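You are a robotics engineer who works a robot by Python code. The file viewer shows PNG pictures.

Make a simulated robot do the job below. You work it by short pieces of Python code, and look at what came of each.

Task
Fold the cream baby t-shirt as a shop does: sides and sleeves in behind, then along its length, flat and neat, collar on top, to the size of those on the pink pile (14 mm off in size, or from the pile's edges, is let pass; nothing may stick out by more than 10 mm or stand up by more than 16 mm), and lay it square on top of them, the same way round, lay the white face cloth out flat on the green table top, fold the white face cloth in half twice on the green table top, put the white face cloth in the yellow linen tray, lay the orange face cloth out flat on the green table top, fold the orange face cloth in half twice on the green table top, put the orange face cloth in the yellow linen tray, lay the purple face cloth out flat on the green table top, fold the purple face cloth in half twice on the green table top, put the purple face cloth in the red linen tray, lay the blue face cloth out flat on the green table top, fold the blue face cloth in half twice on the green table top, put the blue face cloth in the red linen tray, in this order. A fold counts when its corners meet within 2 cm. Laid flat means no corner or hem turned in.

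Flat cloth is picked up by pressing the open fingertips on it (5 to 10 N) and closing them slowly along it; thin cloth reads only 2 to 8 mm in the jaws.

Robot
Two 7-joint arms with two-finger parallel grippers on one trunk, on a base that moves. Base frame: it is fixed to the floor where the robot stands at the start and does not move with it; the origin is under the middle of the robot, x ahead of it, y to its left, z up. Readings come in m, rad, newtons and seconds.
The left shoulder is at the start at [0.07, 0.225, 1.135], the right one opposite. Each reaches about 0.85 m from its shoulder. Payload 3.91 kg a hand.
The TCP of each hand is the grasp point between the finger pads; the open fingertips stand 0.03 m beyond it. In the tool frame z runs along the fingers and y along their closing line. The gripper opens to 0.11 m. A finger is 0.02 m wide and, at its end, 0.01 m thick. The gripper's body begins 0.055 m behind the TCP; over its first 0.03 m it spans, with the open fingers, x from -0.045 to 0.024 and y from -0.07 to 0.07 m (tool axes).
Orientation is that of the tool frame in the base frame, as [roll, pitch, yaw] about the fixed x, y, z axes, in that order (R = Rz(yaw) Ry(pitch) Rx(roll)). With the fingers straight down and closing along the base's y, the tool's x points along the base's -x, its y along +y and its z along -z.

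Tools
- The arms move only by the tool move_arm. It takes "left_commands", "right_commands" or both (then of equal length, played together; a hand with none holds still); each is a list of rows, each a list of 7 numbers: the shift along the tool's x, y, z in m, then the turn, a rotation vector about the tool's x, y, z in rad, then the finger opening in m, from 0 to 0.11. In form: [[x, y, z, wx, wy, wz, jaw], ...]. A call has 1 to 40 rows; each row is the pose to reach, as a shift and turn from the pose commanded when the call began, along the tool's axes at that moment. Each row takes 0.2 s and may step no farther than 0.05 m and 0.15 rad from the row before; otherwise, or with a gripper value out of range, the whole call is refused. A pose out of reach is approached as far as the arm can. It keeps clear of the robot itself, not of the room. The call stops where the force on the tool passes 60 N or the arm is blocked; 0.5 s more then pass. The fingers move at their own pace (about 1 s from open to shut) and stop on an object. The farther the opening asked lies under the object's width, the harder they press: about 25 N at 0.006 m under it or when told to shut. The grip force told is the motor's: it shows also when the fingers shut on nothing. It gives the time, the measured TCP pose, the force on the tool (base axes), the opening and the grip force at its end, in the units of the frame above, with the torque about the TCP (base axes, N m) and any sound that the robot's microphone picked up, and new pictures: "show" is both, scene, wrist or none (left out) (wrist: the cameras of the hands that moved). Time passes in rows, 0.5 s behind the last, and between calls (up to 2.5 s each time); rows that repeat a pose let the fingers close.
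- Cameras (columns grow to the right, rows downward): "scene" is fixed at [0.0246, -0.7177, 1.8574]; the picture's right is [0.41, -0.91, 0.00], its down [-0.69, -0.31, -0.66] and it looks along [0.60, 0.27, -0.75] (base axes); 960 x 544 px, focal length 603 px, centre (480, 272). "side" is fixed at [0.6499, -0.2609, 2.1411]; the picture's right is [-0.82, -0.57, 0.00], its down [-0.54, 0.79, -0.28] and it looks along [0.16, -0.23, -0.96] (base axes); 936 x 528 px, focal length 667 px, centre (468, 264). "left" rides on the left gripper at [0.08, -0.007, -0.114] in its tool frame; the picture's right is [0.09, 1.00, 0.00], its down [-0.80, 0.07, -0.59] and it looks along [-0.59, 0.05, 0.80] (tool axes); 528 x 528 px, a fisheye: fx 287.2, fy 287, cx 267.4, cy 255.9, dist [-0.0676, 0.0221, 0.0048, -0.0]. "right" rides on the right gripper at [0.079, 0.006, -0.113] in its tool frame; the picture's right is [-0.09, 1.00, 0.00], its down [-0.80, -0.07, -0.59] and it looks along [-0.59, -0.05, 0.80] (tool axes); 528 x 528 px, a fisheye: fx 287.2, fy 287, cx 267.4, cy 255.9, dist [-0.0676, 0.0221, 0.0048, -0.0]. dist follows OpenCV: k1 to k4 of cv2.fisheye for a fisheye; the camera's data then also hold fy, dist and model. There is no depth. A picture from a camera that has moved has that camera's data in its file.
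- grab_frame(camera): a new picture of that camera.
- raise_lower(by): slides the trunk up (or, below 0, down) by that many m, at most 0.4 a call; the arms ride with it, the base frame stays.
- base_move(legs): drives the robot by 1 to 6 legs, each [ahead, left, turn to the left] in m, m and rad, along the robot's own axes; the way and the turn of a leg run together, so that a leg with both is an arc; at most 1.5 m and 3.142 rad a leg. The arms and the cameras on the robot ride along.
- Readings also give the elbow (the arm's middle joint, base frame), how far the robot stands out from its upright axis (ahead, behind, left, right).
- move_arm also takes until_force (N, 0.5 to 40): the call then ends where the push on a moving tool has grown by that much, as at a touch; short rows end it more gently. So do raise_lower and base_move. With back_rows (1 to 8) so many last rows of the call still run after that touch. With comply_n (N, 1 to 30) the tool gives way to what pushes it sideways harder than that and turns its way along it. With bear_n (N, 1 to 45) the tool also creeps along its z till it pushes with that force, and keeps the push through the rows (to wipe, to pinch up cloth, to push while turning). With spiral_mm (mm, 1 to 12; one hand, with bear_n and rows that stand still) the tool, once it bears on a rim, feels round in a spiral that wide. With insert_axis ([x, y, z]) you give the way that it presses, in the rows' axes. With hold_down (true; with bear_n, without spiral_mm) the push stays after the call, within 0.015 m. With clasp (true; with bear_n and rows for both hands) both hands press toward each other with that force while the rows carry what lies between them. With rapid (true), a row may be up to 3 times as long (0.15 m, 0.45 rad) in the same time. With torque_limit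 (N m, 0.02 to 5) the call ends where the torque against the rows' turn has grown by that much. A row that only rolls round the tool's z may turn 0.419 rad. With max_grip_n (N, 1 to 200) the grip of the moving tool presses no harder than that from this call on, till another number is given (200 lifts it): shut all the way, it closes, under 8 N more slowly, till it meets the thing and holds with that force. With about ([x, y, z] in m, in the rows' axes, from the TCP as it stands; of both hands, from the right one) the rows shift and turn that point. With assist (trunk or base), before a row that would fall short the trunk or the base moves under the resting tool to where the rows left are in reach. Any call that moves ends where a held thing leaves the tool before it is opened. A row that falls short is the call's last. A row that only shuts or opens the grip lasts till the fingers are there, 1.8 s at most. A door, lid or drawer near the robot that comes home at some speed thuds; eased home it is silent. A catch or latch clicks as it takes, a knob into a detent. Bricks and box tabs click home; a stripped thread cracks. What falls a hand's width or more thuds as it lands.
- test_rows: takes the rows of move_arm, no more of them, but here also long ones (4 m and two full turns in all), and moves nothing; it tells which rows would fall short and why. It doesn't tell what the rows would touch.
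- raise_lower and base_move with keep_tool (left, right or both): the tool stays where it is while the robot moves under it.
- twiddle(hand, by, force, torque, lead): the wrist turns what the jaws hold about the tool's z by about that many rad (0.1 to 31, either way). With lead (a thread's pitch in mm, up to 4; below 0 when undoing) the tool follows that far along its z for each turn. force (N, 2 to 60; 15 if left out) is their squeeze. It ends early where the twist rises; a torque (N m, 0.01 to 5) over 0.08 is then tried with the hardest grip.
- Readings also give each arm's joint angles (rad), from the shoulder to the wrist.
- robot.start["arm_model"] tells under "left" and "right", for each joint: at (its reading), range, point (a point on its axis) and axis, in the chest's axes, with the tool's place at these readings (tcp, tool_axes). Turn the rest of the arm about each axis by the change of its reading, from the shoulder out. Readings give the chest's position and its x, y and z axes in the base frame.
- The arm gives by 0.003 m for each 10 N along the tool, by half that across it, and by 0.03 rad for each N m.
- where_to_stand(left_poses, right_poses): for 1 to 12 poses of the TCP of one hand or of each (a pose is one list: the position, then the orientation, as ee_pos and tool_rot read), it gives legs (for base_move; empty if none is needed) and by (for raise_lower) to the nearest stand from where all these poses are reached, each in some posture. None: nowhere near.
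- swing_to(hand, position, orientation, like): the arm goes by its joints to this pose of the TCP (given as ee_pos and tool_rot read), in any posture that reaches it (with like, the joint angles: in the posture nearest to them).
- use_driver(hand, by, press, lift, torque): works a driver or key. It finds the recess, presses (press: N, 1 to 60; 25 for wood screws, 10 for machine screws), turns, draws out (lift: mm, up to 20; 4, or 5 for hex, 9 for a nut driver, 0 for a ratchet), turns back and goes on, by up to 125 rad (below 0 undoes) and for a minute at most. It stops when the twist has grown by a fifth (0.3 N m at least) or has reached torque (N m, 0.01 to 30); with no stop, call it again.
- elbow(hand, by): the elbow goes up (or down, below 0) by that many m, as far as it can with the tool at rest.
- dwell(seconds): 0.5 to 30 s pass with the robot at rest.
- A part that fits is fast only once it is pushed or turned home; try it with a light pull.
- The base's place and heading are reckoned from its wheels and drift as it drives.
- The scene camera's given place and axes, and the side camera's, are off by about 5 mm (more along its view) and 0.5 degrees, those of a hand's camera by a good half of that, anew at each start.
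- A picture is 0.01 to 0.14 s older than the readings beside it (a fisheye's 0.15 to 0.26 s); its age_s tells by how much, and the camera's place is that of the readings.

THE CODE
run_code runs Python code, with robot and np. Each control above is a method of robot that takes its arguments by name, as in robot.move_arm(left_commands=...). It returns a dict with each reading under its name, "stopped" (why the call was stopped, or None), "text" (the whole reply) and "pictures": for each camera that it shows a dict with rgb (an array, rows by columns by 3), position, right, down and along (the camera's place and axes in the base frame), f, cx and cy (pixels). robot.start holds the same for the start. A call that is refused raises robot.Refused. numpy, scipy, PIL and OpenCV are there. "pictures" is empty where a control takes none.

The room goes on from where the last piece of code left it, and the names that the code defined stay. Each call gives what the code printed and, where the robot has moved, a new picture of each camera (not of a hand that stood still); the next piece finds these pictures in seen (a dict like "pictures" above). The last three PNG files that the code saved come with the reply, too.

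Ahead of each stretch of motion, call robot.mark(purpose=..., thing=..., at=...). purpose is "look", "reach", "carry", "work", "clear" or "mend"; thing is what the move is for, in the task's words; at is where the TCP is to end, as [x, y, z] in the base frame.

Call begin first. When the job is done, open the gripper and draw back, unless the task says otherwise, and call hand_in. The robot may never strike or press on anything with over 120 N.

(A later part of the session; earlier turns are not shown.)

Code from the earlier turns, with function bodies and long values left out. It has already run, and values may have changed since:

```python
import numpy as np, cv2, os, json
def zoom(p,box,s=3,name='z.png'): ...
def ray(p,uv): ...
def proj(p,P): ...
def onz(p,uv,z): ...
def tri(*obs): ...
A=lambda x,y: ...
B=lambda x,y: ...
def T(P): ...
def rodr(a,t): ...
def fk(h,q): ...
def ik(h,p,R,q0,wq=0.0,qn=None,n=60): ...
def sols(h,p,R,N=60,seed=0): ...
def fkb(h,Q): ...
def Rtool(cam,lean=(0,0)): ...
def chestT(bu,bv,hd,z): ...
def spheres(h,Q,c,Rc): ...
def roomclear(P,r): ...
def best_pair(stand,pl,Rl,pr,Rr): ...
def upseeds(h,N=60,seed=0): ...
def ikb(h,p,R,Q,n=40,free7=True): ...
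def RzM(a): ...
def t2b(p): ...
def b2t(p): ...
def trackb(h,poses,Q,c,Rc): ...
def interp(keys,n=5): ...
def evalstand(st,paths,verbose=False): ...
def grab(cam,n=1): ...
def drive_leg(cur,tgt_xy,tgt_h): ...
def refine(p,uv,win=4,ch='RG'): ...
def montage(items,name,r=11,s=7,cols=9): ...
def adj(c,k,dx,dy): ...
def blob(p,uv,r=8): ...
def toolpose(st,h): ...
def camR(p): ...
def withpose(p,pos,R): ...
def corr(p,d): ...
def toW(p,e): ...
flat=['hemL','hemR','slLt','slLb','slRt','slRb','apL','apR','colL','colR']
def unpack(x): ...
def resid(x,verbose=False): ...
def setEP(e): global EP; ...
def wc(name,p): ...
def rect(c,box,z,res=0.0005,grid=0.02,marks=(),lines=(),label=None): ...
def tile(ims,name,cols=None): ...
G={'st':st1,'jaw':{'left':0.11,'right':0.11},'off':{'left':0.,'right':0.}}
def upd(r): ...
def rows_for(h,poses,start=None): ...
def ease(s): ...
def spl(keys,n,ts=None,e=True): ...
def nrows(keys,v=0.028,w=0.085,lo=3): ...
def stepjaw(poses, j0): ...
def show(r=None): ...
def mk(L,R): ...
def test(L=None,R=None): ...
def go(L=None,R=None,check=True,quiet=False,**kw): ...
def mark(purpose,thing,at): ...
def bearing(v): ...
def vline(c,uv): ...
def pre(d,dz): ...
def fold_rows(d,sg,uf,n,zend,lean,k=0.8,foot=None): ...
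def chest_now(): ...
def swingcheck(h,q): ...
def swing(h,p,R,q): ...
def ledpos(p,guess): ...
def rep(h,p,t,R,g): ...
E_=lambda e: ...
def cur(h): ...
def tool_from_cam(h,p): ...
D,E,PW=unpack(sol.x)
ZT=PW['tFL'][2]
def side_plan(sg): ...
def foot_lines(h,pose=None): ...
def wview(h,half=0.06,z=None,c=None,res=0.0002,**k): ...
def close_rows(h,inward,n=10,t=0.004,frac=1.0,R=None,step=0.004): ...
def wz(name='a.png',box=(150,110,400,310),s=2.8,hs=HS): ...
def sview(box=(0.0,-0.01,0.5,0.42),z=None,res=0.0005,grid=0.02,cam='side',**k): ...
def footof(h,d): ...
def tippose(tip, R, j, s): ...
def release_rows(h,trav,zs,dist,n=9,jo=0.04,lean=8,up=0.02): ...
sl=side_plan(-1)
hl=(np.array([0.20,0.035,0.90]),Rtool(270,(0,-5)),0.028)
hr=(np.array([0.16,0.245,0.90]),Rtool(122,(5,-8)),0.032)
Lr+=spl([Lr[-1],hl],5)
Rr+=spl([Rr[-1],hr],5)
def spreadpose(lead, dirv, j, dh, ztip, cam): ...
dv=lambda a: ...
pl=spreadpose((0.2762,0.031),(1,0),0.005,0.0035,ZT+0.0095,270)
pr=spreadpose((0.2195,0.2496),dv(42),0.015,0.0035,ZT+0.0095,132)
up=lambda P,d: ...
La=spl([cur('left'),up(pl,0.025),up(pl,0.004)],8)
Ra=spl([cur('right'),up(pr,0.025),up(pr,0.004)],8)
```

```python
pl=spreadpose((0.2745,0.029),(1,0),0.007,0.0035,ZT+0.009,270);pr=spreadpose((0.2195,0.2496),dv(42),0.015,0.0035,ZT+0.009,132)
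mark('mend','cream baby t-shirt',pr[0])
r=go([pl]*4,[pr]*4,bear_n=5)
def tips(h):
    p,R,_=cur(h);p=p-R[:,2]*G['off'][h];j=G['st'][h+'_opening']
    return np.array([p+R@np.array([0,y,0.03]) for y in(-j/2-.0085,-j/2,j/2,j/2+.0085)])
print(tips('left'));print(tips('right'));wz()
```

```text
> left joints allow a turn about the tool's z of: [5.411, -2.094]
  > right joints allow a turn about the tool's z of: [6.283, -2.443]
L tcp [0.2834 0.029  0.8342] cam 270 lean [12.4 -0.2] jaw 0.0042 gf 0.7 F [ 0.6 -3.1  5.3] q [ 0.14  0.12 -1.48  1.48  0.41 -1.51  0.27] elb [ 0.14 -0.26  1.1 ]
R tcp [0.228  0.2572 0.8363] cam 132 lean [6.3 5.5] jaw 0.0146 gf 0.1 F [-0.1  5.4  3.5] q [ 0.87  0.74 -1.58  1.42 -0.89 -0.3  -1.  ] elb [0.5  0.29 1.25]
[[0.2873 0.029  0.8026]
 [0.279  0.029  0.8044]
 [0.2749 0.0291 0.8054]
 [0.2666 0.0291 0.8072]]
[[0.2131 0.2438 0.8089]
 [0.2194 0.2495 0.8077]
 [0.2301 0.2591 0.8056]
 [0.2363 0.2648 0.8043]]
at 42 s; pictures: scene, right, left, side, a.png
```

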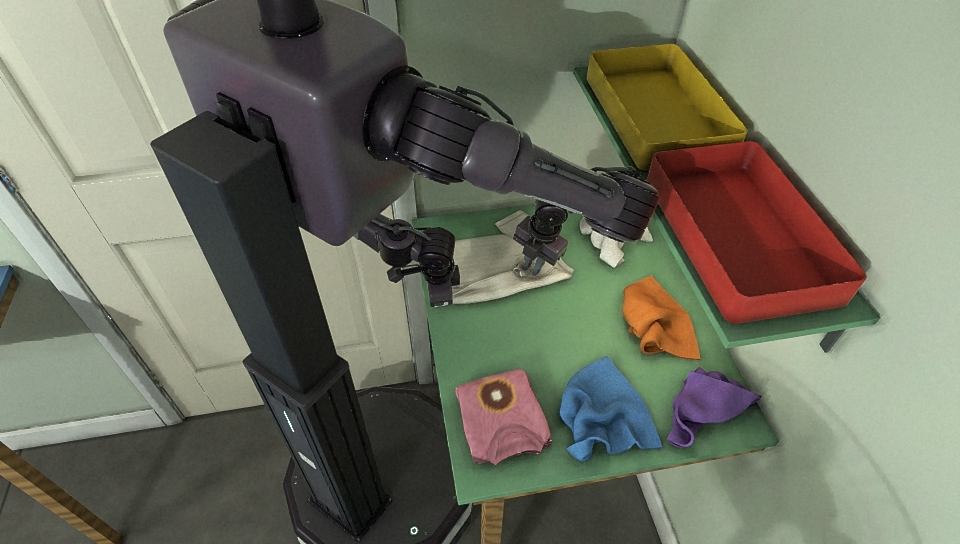

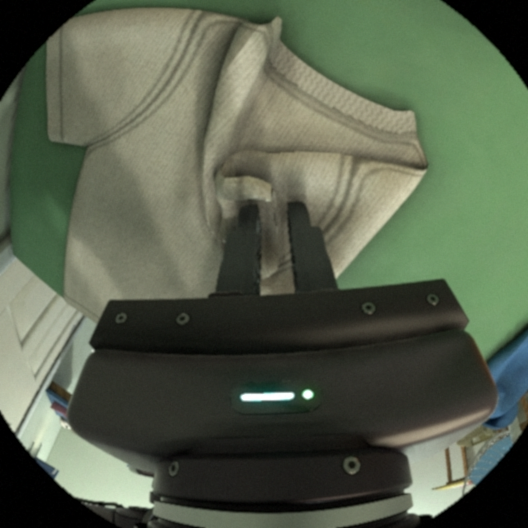

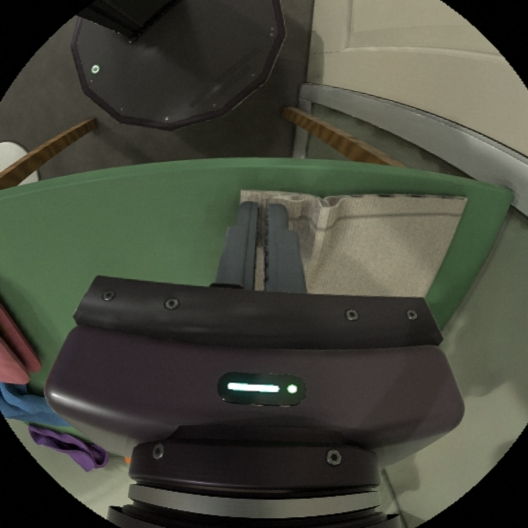

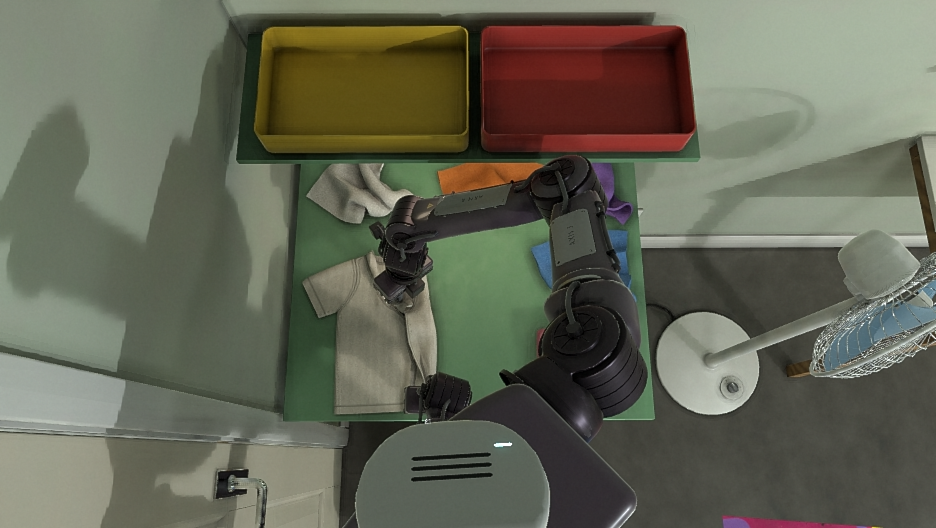

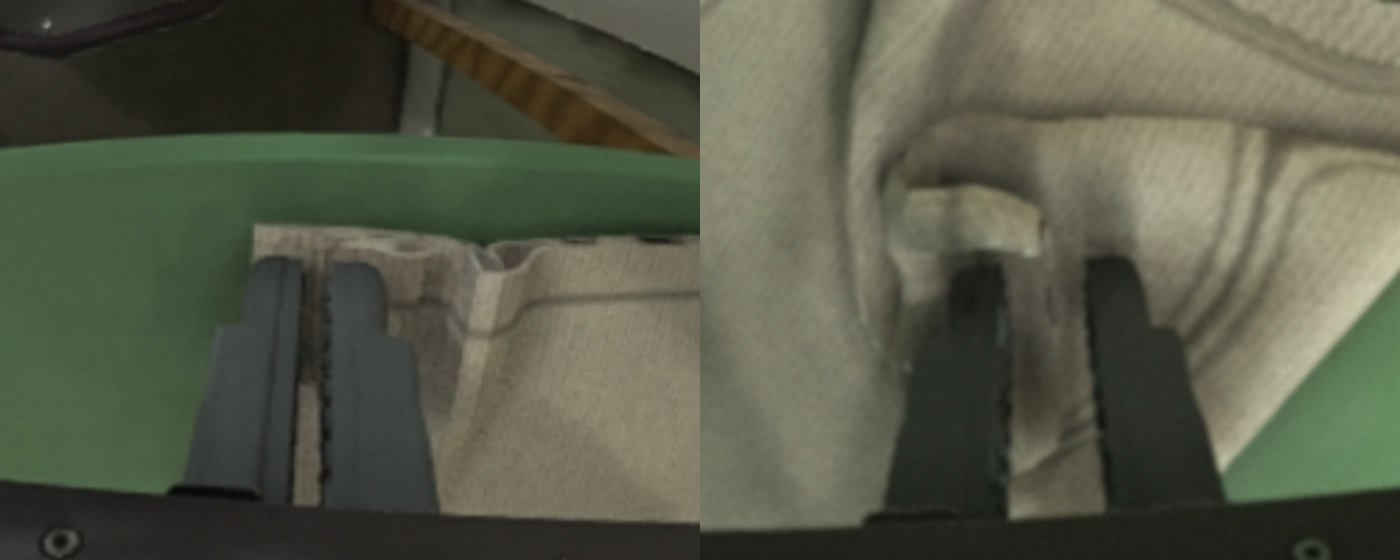

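```python
def spread_rows(lead,d0,d1,j0,j1,dh,z,cam0,cam1,n,extra,ne):
    o=[]
    for i in range(1,n+1):
        s=i/n;a=d0+(d1-d0)*s;o.append(spreadpose(lead,dv(a),j0+(j1-j0)*s,dh,z,cam0+(cam1-cam0)*s))
    for i in range(1,ne+1):o.append((o[n-1][0]+np.r_[extra,0]*ease(i/ne),o[n-1][1],j1))
    return o
Ls=spread_rows((0.2749,0.029),0,0,0.007,0.052,0.003,0.803-0.0015,270,270,11,(0.008,0.002),5)
Rs=spread_rows((0.2194,0.2495),42,34,0.015,0.064,0.003,0.8045-0.0015,132,124,11,(0.026,-0.006),5)
mark('mend','cream baby t-shirt',Rs[-1][0])
r=go(Ls,Rs,bear_n=6)
print(tips('left'));print(tips('right'));wz('b.png',(100,80,450,310),2)
sview(marks=[PW[k] for k in flat]).save('a.png')
```

```text
> left joints allow a turn about the tool's z of: [5.411, -1.571]
  > right joints allow a turn about the tool's z of: [6.283, -2.618]
L tcp [0.3091 0.0313 0.8336] cam 270 lean [3.4 0. ] jaw 0.0522 gf 1.2 F [-4.2 -1.6  6.8] q [-0.01  0.08 -1.29  1.5   0.33 -1.44  0.19] elb [ 0.17 -0.29  1.1 ]
R tcp [0.2697 0.2622 0.8352] cam 124 lean [2.1 1.1] jaw 0.0631 gf 0.1 F [-2.8  5.2  7. ] q [ 0.83  0.8  -1.58  1.5  -0.92 -0.42 -0.84] elb [0.53 0.29 1.25]
[[0.3418 0.0315 0.8016]
 [0.3333 0.0314 0.8021]
 [0.2812 0.0311 0.8052]
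 [0.2728 0.0311 0.8057]]
[[0.2354 0.2393 0.8069]
 [0.2424 0.244  0.8065]
 [0.2947 0.2793 0.8039]
 [0.3018 0.284  0.8036]]
at 45 s; pictures: scene, right, left, side, b.png, a.png
```

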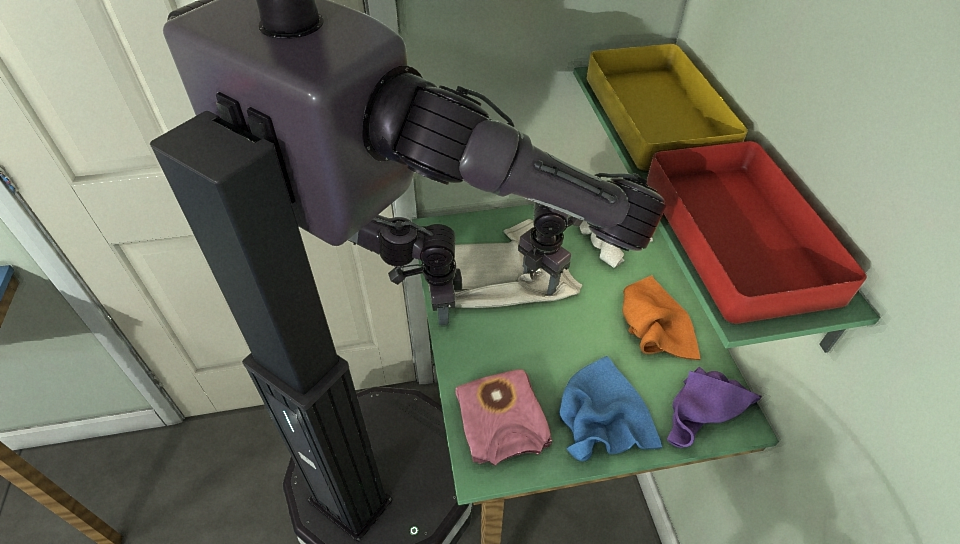

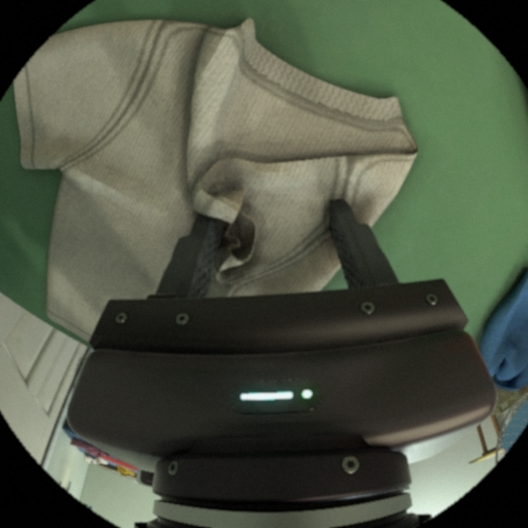

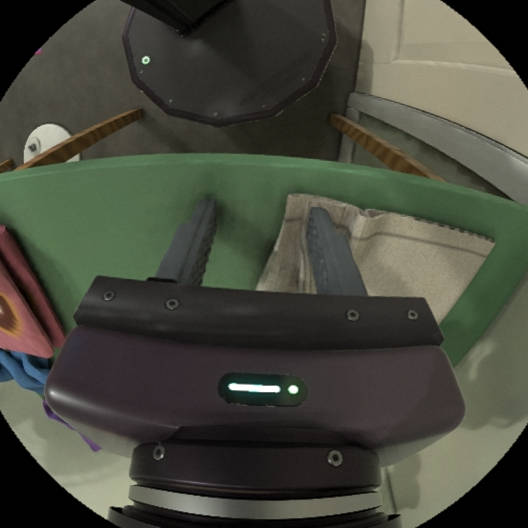

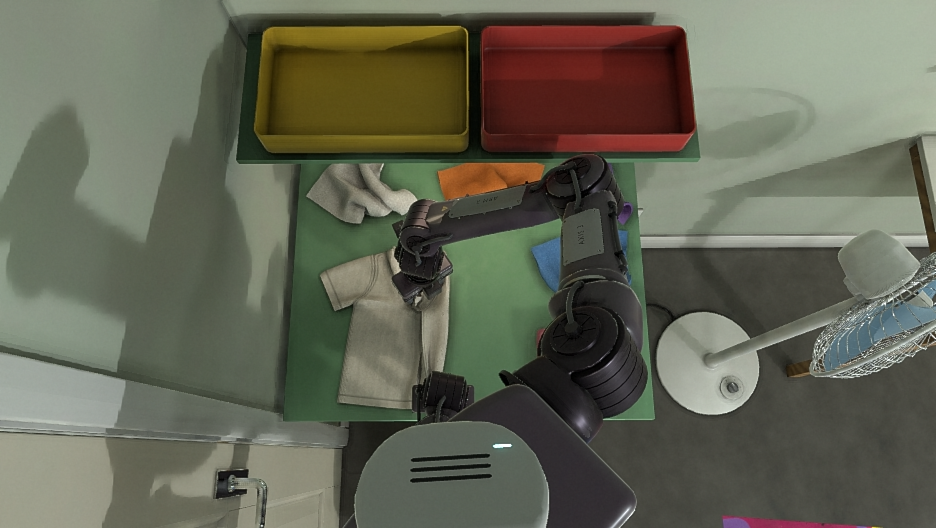

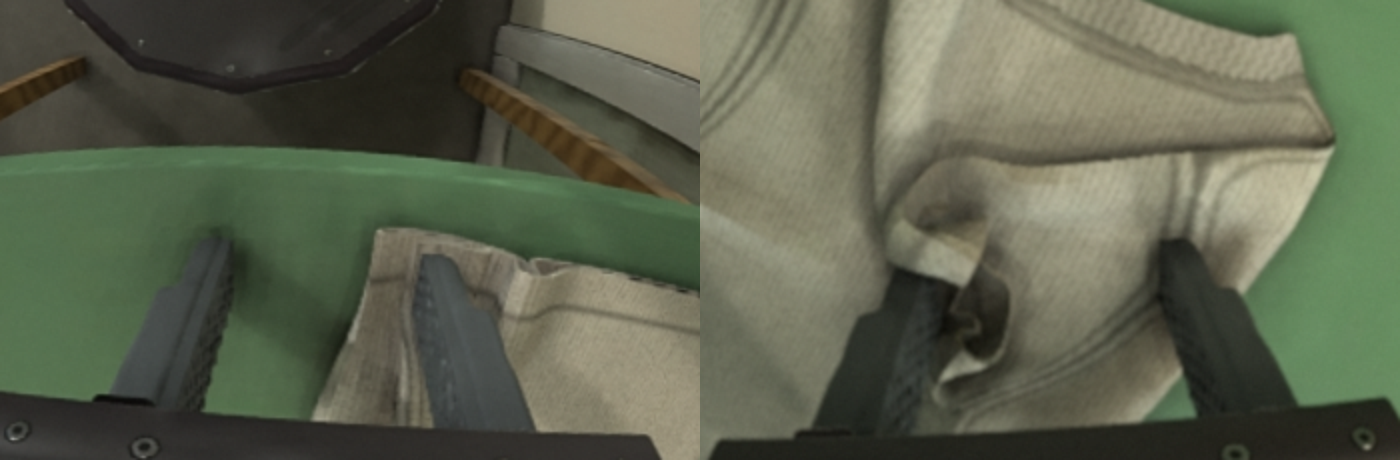

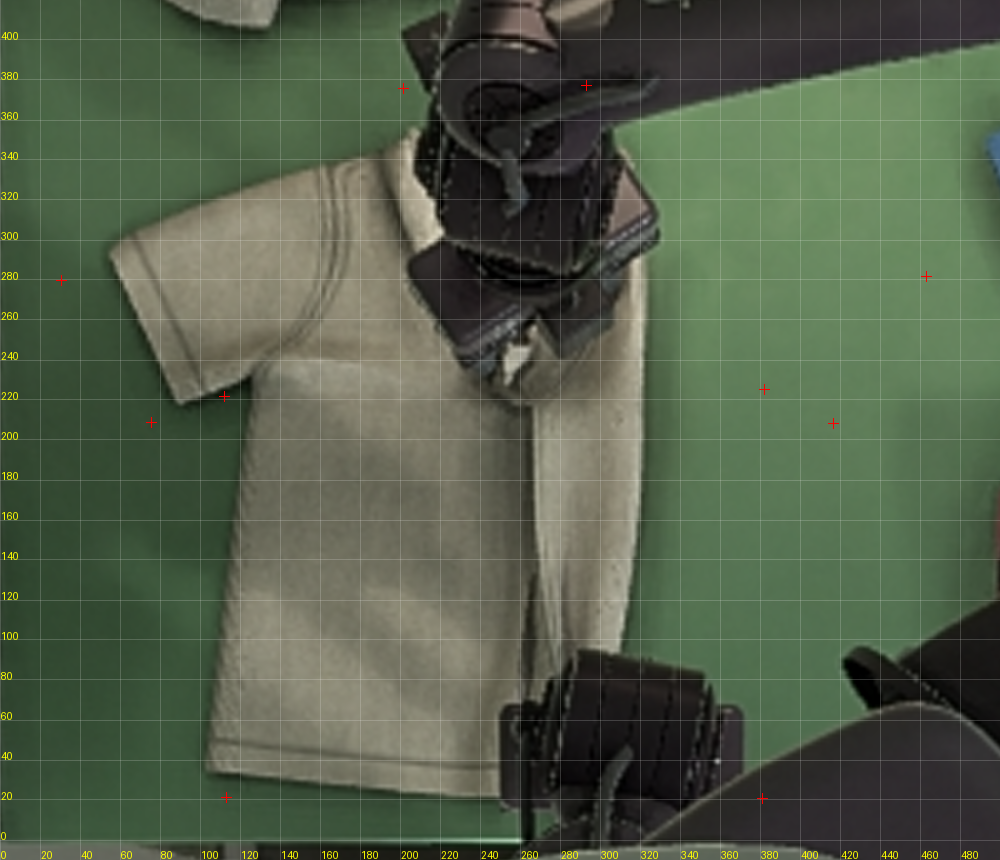

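```python
cl,cr=cur('left'),cur('right')
tipL=np.array([0.2812,0.0311,0.8035])
Ls=[tippose(tipL+np.array([0.031,0.002,0])*ease(i/8),Rtool(270+5*i/8,(3.4*max(0,1-i/2)-1.5*min(1,i/2),0)),0.052,1) for i in range(1,9)]
mark('mend','cream baby t-shirt',Ls[-1][0])
r=go(Ls,[cr]*8,bear_n=6)
cl,cr=cur('left'),cur('right')
Lu=spl([cl,up(cl,0.03),(cl[0]+[-0.03,0,0.075],Rtool(270,(0,-5)),0.03)],6);Ru=spl([cr,up(cr,0.03),(cr[0]+[0,-0.01,0.065],Rtool(124,(3,-5)),0.03)],6)
mark('clear','cream baby t-shirt',Ru[-1][0])
r=go(Lu,Ru)
def trio():
    rect(wc('right',grab('right',3)),(0.04,0.17,0.36,0.39),ZT+0.007,0.00025,0.02).save('a.png')
    rect(wc('left',grab('left',3)),(0.09,-0.01,0.35,0.17),ZT+0.007,0.0002,0.02).save('b.png')
    tile([rect(wc(c,grab(c,3)),(0.02,0.0,0.36,0.40),ZT+0.006,0.0005,0.02) for c in('side','scene')],'c.png')
trio()
```

```text
> left joints allow a turn about the tool's z of: [5.585, -1.222]
  > right joints allow a turn about the tool's z of: [6.283, -2.618]
L tcp [0.3377 0.0358 0.8363] cam 275 lean [-1.3  0.4] jaw 0.0521 gf 0.9 F [-3.7 -2.7  5.2] q [-0.08  0.02 -1.23  1.47  0.33 -1.41  0.21] elb [ 0.2  -0.29  1.1 ]
R tcp [0.2709 0.2622 0.8356] cam 124 lean [2.  1.2] jaw 0.0633 gf 0.0 F [-2.   3.7  5.5] q [ 0.83  0.81 -1.57  1.51 -0.93 -0.42 -0.84] elb [0.53 0.29 1.25]
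  > left joints allow a turn about the tool's z of: [4.712, -3.84]
  > right joints allow a turn about the tool's z of: [6.283, -2.618]
L tcp [0.3072 0.0345 0.9084] cam 270 lean [-0.9 -5.1] jaw 0.0296 gf 0.1 F [-0.3 -1.7 -3.4] q [-0.04  0.17 -1.27  1.8   0.33 -1.53  0.17] elb [ 0.16 -0.31  1.1 ]
R tcp [0.2729 0.2523 0.8985] cam 124 lean [ 2.7 -4.7] jaw 0.0296 gf 0.0 F [ 1.1  5.7 -2.1] q [ 0.89  0.9  -1.54  1.78 -1.06 -0.58 -0.67] elb [0.55 0.3  1.27]
at 49 s; pictures: scene, right, left, side, a.png, b.png, c.png
```

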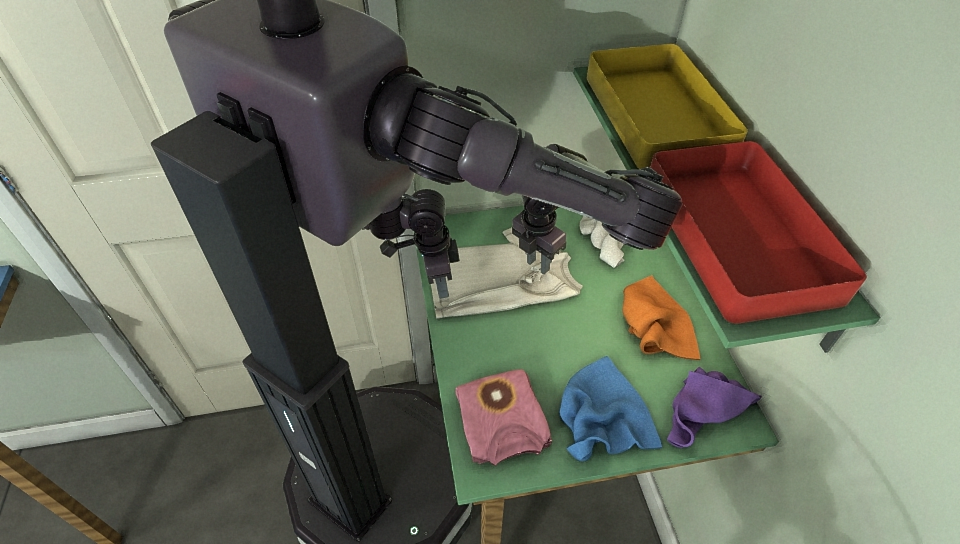

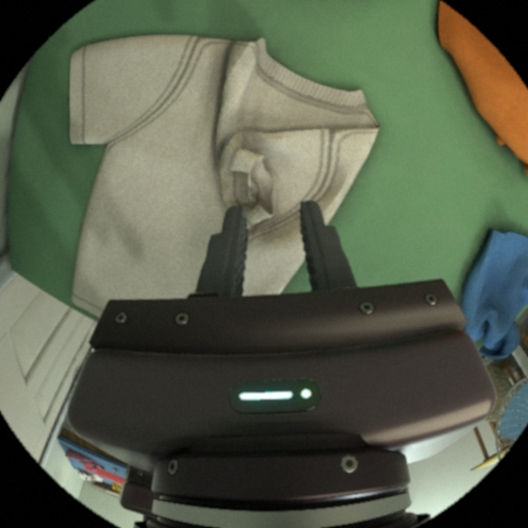

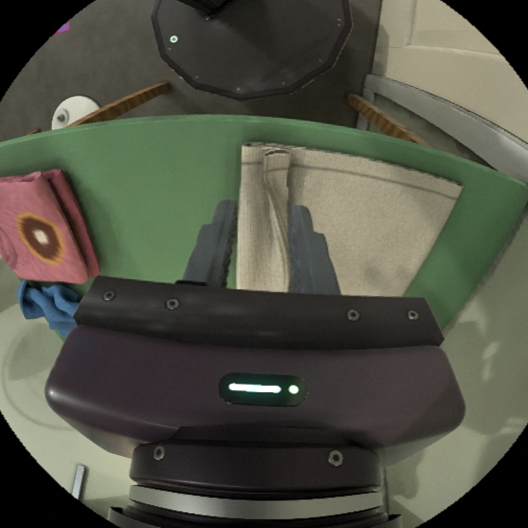

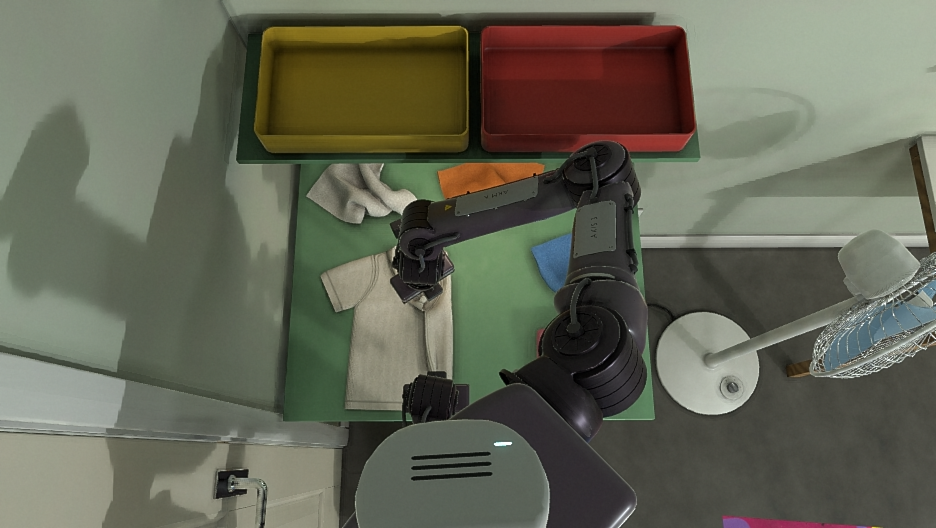

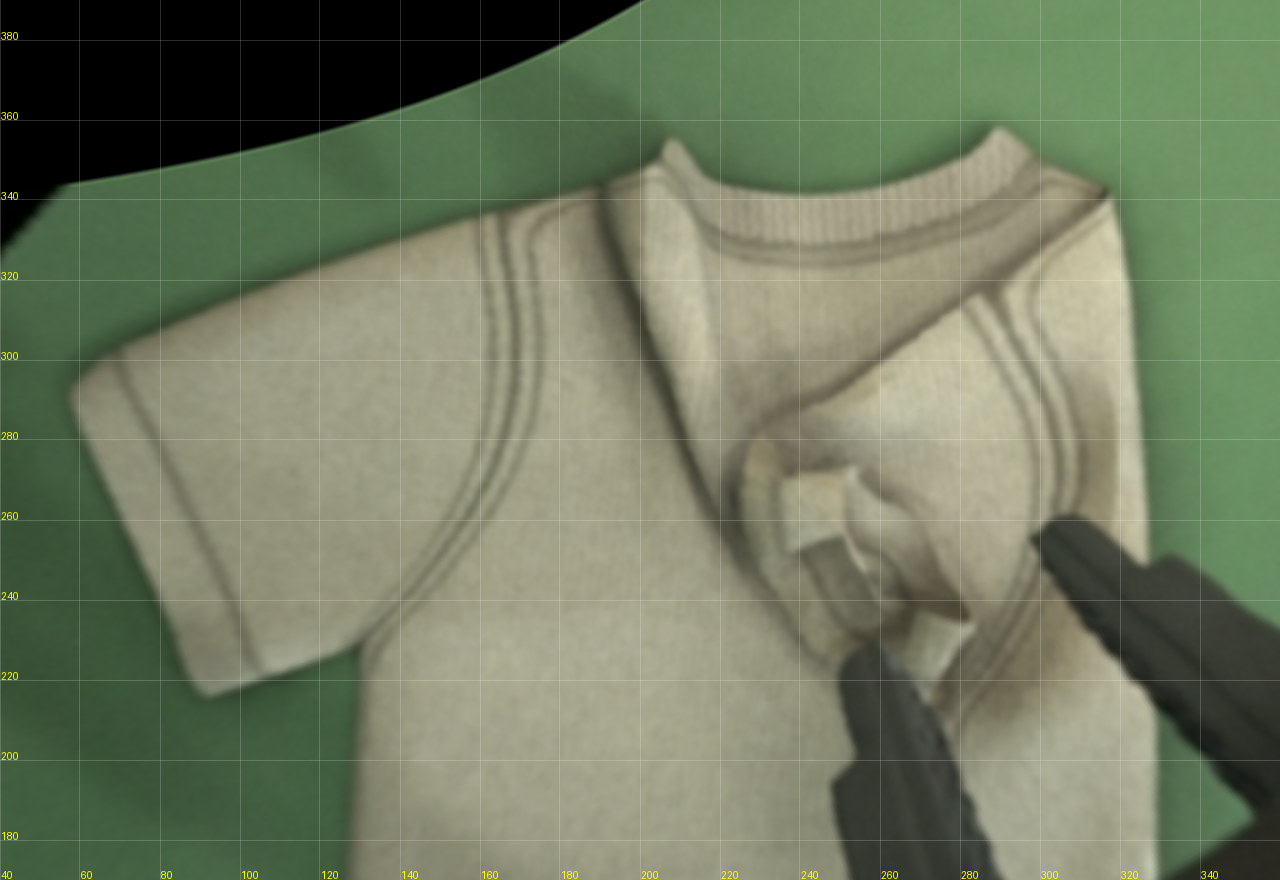

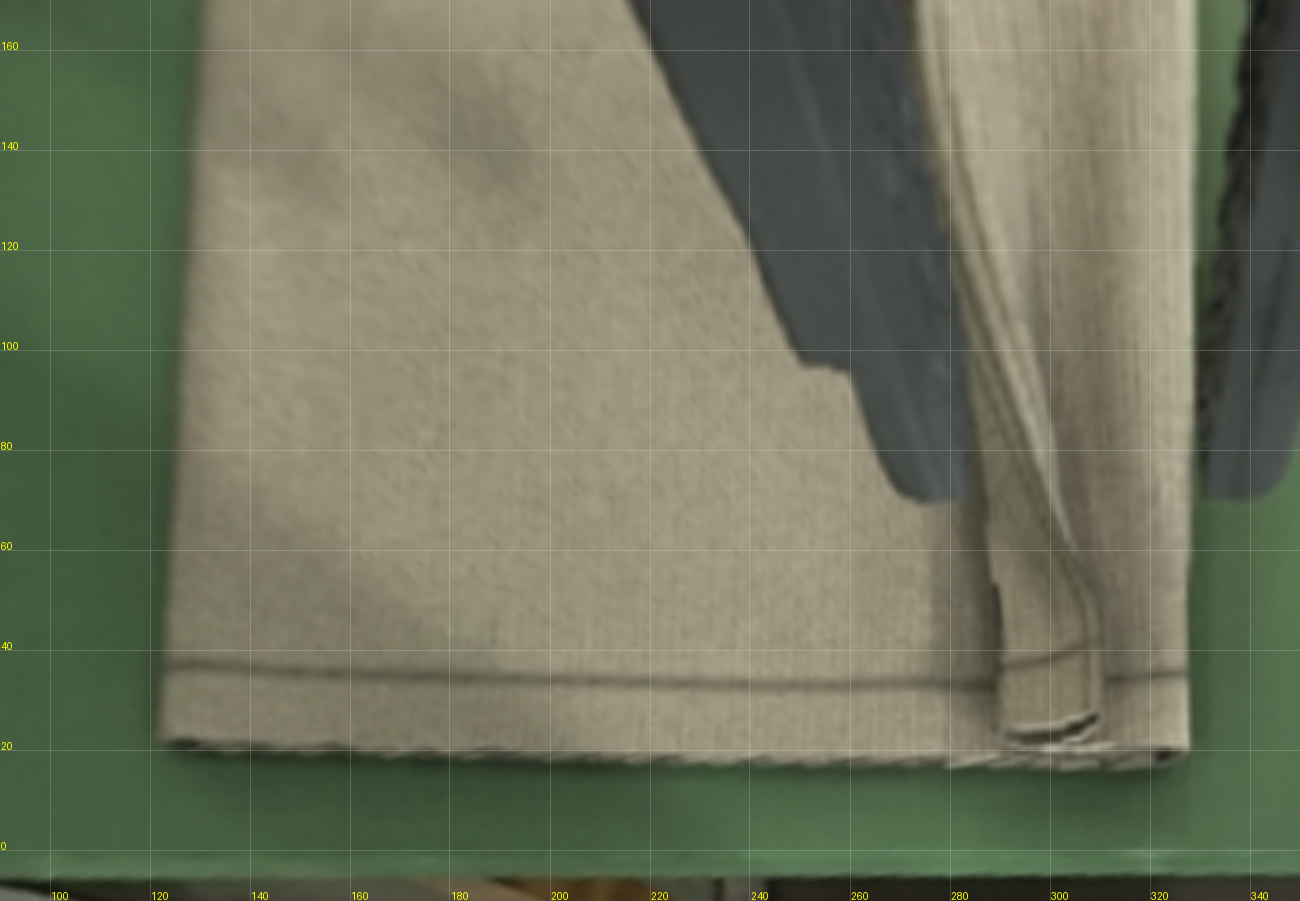

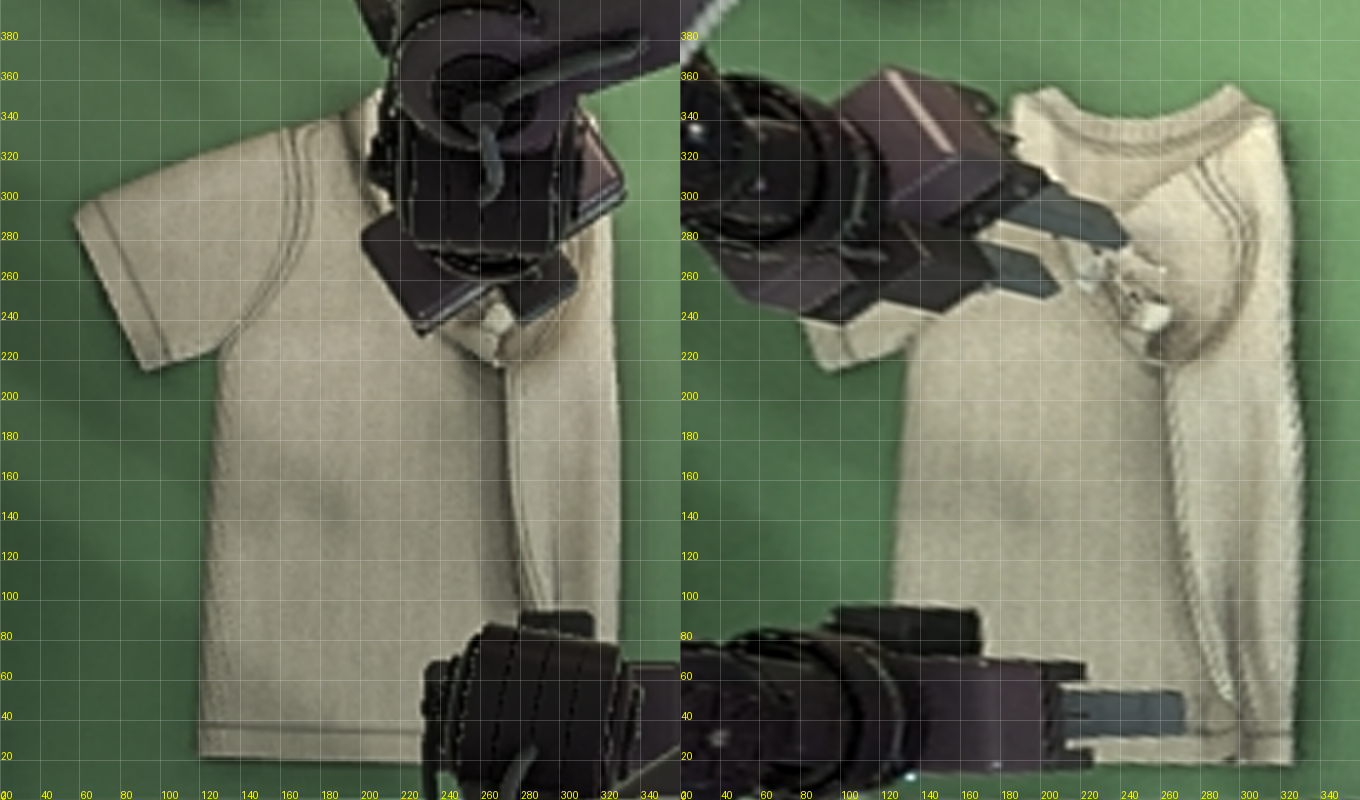

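```python
WALL=-0.022
BOX={'shelf':([-0.005,0.377,1.155],[0.725,0.606,1.181]),'trays':([0.04,0.39,1.18],[0.70,0.57,1.25]),'handle':([-0.03,-0.26,0.98],[0.05,-0.09,1.05]),'fan':([0.97,0.0,0.7],[1.4,0.4,1.5])}
def roomdist(P,r,skip=()):
    o={'wall':P[...,0]-WALL-r,'back':0.606-P[...,1]-r}
    for k,(lo,hi) in BOX.items():
        if k not in skip:o[k]=np.linalg.norm(np.maximum(np.maximum(np.array(lo)-P,P-np.array(hi)),0),axis=-1)-r
    return o
def roomclear(P,r): return np.min([v.min(-1) for v in roomdist(P,r).values()],0)
def predict(h,poses,q0=None,stand=None):
    c_,Rc_=chest_now() if stand is None else chestT(*stand)
    q0=np.array([G['st'][h+'_joint angles'] if q0 is None else q0],float)
    QQ,err=trackb(h,[(p,R) for p,R,j in poses],q0,c_,Rc_);P,r=spheres(h,QQ[0],c_,Rc_)
    return QQ[0],P,r,err[0]
def clear(L=None,R=None,skip=(),stand=None,q0=None):
    res={}
    for h,x in(('left',L),('right',R)):
        if x is None:
            res[h]=predict(h,[cur(h)]) if stand is None else None;continue
        Q,P,r,e=res[h]=predict(h,x,None if q0 is None else q0[h],stand);d=roomdist(P,r,skip)
        print(' ',h,{k:'%.3f@%d/%d'%((v.min(),)+np.unravel_index(v.argmin(),v.shape)) for k,v in d.items() if v.min()<0.06},'err %.3f'%e,'end q',np.round(Q[-1],2),'elb',np.round(P[-1,5],2))
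    if res.get('left') is not None and res.get('right') is not None:
        a,b=res['left'],res['right'];print('  arms %.3f'%(np.linalg.norm(a[1][:,:,None]-b[1][:,None],axis=-1)-a[2][:,None]-b[2][None]).min())
    return res
def tp(u,v,z,cam,lean=(0,0),j=0.0):
    R=Rtool(cam,lean);return (np.array([u,v,z])-R[:,2]*0.03,R,j)
cl,cr=cur('left'),cur('right')
La=spl([cl,tp(0.324,0.048,0.84,270),tp(0.324,0.048,0.8125,270)],7)+spl([tp(0.324,0.048,0.8125,270),tp(0.27,0.044,0.8125,270),tp(0.235,0.04,0.812,270)],7)
for ln in (10,16,22):
    e=tp(0.207,0.318,0.815,100,np.array([0.17,-0.98])*ln,0.05)
    Ra=spl([cr,up(e,0.04),e],14);print(ln,test(La,Ra));clear(La,Ra+spl([e,tp(0.193,0.333,0.803,100,np.array([0.17,-0.98])*ln,0.08)],4)[:0])
    clear(None,Ra+spl([e,tp(0.193,0.333,0.803,100,np.array([0.17,-0.98])*ln,0.08)],4))
clear(None,[cr]);
```

```text
10 every row is in reach
  left {} err 0.000 end q [-0.1   0.11 -0.97  1.58  0.18 -1.44  0.01] elb [ 0.18 -0.31  1.1 ]
  right {'shelf': '0.020@8/13', 'trays': '0.032@3/5'} err 0.000 end q [ 0.87  0.64 -1.5   1.3  -0.96 -0.58 -0.48] elb [0.48 0.28 1.24]
  arms 0.109
  right {'shelf': '0.020@8/13', 'trays': '0.032@3/5'} err 0.000 end q [ 0.88  0.57 -1.51  1.17 -0.93 -0.54 -0.54] elb [0.46 0.28 1.23]
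  arms 0.113
16 every row is in reach
  left {} err 0.000 end q [-0.1   0.11 -0.97  1.58  0.18 -1.44  0.01] elb [ 0.18 -0.31  1.1 ]
  right {'shelf': '0.041@8/13', 'trays': '0.033@2/5'} err 0.000 end q [ 0.85  0.65 -1.53  1.37 -0.89 -0.71 -0.46] elb [0.48 0.28 1.24]
  arms 0.108
  right {'shelf': '0.041@8/13', 'trays': '0.033@2/5'} err 0.000 end q [ 0.86  0.59 -1.54  1.24 -0.85 -0.66 -0.52] elb [0.46 0.28 1.23]
  arms 0.112
22 every row is in reach
  left {} err 0.000 end q [-0.1   0.11 -0.97  1.58  0.18 -1.44  0.01] elb [ 0.18 -0.31  1.1 ]
  right {'shelf': '0.049@11/5', 'trays': '0.033@2/5'} err 0.000 end q [ 0.84  0.65 -1.58  1.41 -0.8  -0.83 -0.46] elb [0.48 0.28 1.23]
  arms 0.102
  right {'shelf': '0.049@11/5', 'trays': '0.033@2/5'} err 0.000 end q [ 0.85  0.59 -1.59  1.3  -0.76 -0.78 -0.51] elb [0.47 0.28 1.23]
  arms 0.111
  right {'shelf': '0.057@0/10', 'trays': '0.034@0/5'} err 0.000 end q [ 0.89  0.9  -1.54  1.76 -1.05 -0.57 -0.68] elb [0.55 0.3  1.27]
  arms 0.108
at 49 s; pictures: scene, side
```

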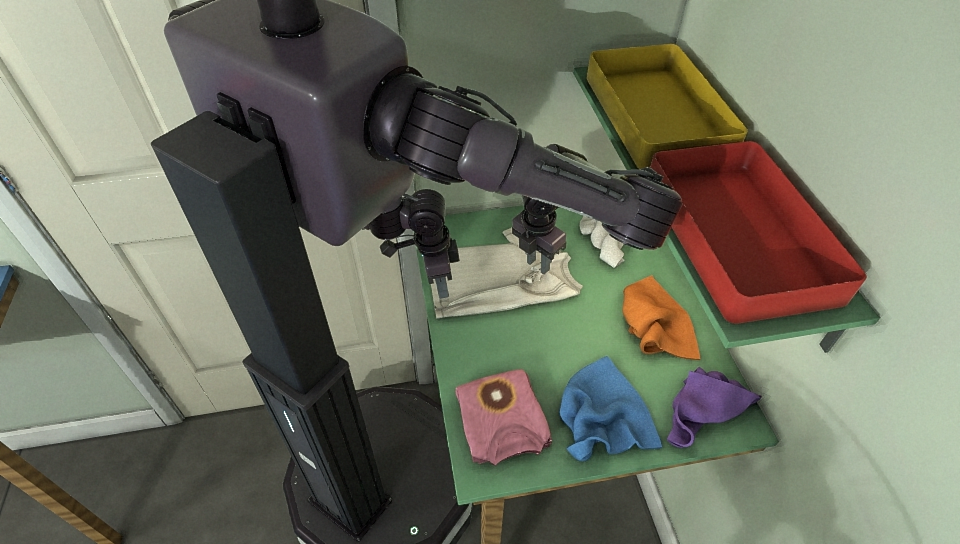

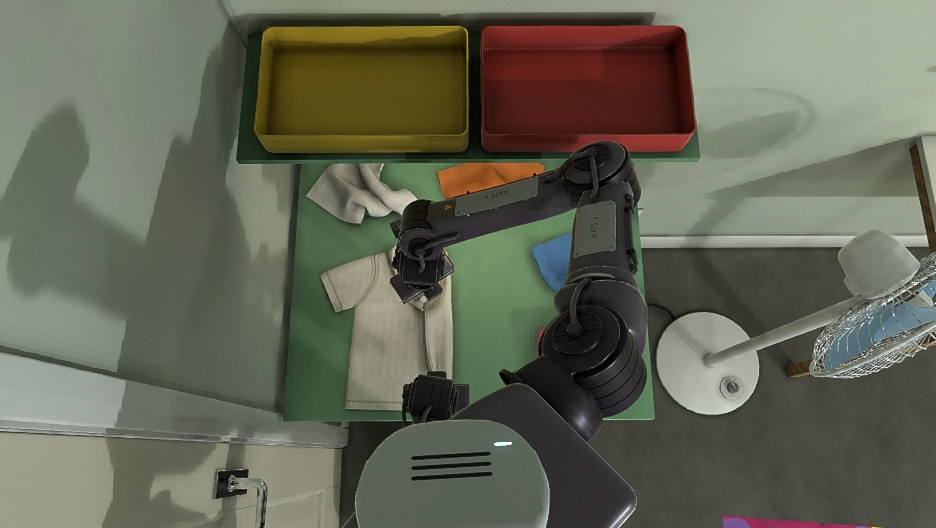

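```python
e=tp(0.204,0.3175,0.813,106,-dv(106)*16,0.050)
Ra=spl([cr,up(e,0.035),e],14)
mark('mend','cream baby t-shirt',e[0])
r=go(La,Ra)
tile([wview('left',0.07,z=ZT+0.004,res=0.00022),wview('right',0.07,z=ZT+0.004,res=0.00022)],'a.png')
```

```text
> left joints allow a turn about the tool's z of: [5.585, -1.92]
  > right joints allow a turn about the tool's z of: [6.109, -2.967]
L tcp [0.2344 0.0402 0.8418] cam 270 lean [ 0.2 -0.2] jaw 0.0000 gf 18.9 F [-0.6 -1.6 -3.1] q [-0.1   0.12 -0.98  1.6   0.18 -1.43  0.02] elb [ 0.18 -0.31  1.1 ]
R tcp [0.2058 0.3099 0.8421] cam 106 lean [  4.2 -15.5] jaw 0.0498 gf 0.1 F [-0.4  3.6  1.4] q [ 0.85  0.67 -1.54  1.4  -0.85 -0.71 -0.58] elb [0.49 0.28 1.24]
at 52 s; pictures: scene, right, left, side, a.png
```

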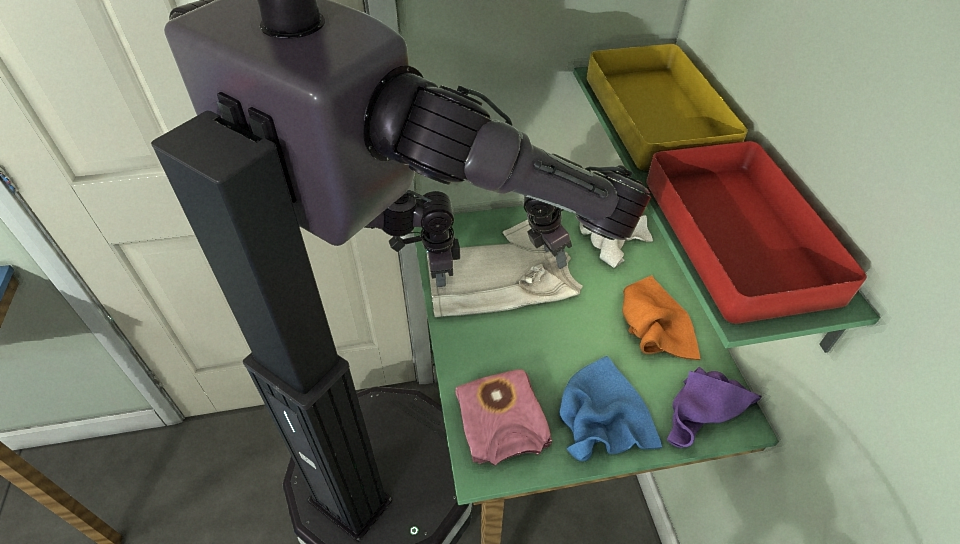

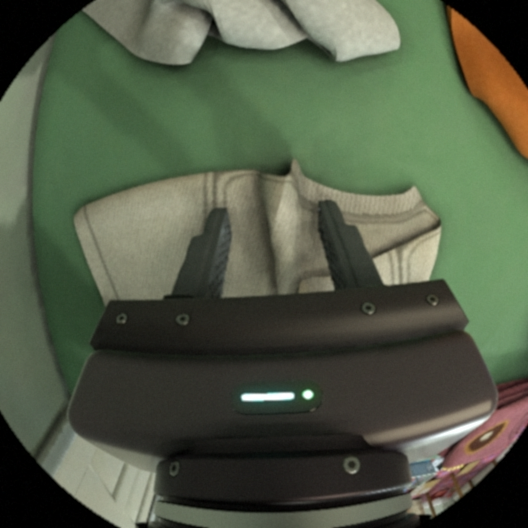

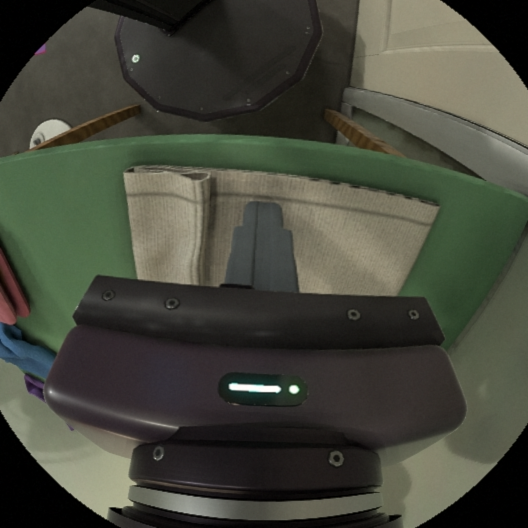

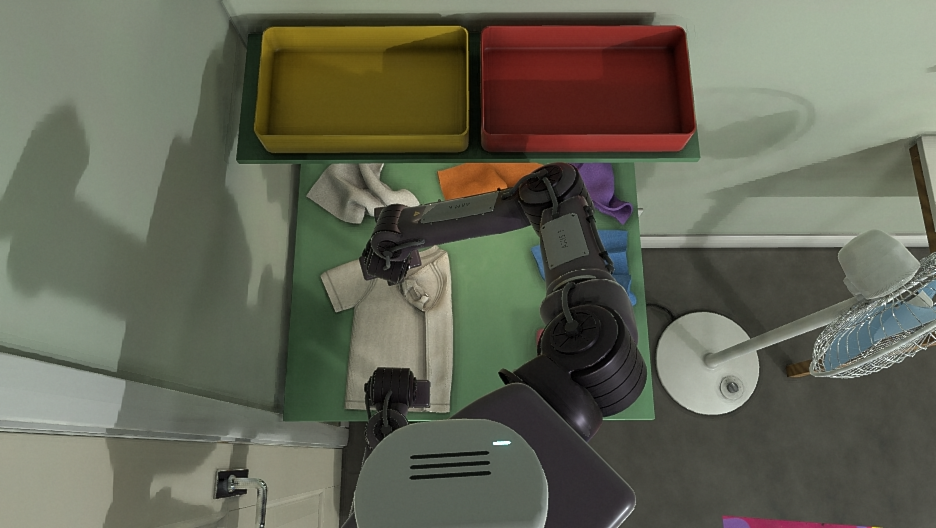

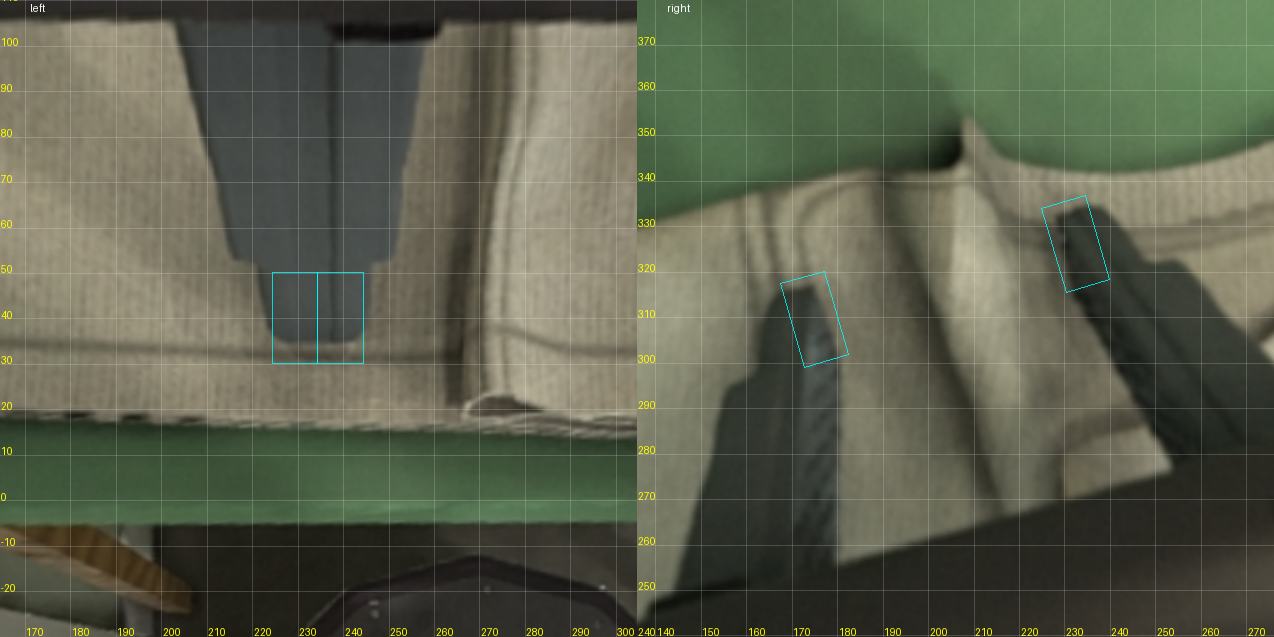

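```python
Rs=[tp(0.204,0.3175,0.806,106,-dv(106)*16,0.050)]*4
for i in range(1,10):
    s=i/9;c=106+5*s;Rs.append(tp(0.204-0.0035*s,0.3175+0.012*s,0.806,c,-dv(c)*16,0.050+0.034*s))
Rs.append(Rs[-1])
Ls=[tp(0.234,0.040,0.805,270)]*len(Rs)
mark('mend','cream baby t-shirt',Rs[-1][0])
r=go(Ls,Rs,bear_n=6)
print(tips('right'))
tile([rect(wc(c,grab(c,3)),(0.02,0.0,0.36,0.40),ZT+0.006,0.0005,0.02) for c in('side','scene')],'c.png')
wview('right',0.13,z=ZT+0.004,res=0.0003).save('a.png')
```

```text
> left joints allow a turn about the tool's z of: [5.585, -1.745]
  > right joints allow a turn about the tool's z of: [5.934, -2.967]
L tcp [0.2345 0.0398 0.8322] cam 270 lean [ 0.2 -0.3] jaw 0.0000 gf 18.9 F [-1.7 -2.1  6.6] q [-0.1   0.11 -0.97  1.56  0.18 -1.4   0.02] elb [ 0.18 -0.31  1.1 ]
R tcp [0.2024 0.3211 0.8329] cam 111 lean [  6.1 -14.8] jaw 0.0840 gf 0.1 F [2.3 1.4 5.4] q [ 0.86  0.66 -1.58  1.34 -0.77 -0.64 -0.71] elb [0.49 0.28 1.24]
[[0.152  0.3106 0.8045]
 [0.16   0.3137 0.8044]
 [0.2384 0.3438 0.8037]
 [0.2463 0.3469 0.8037]]
at 55 s; pictures: scene, right, left, side, c.png, a.png
```

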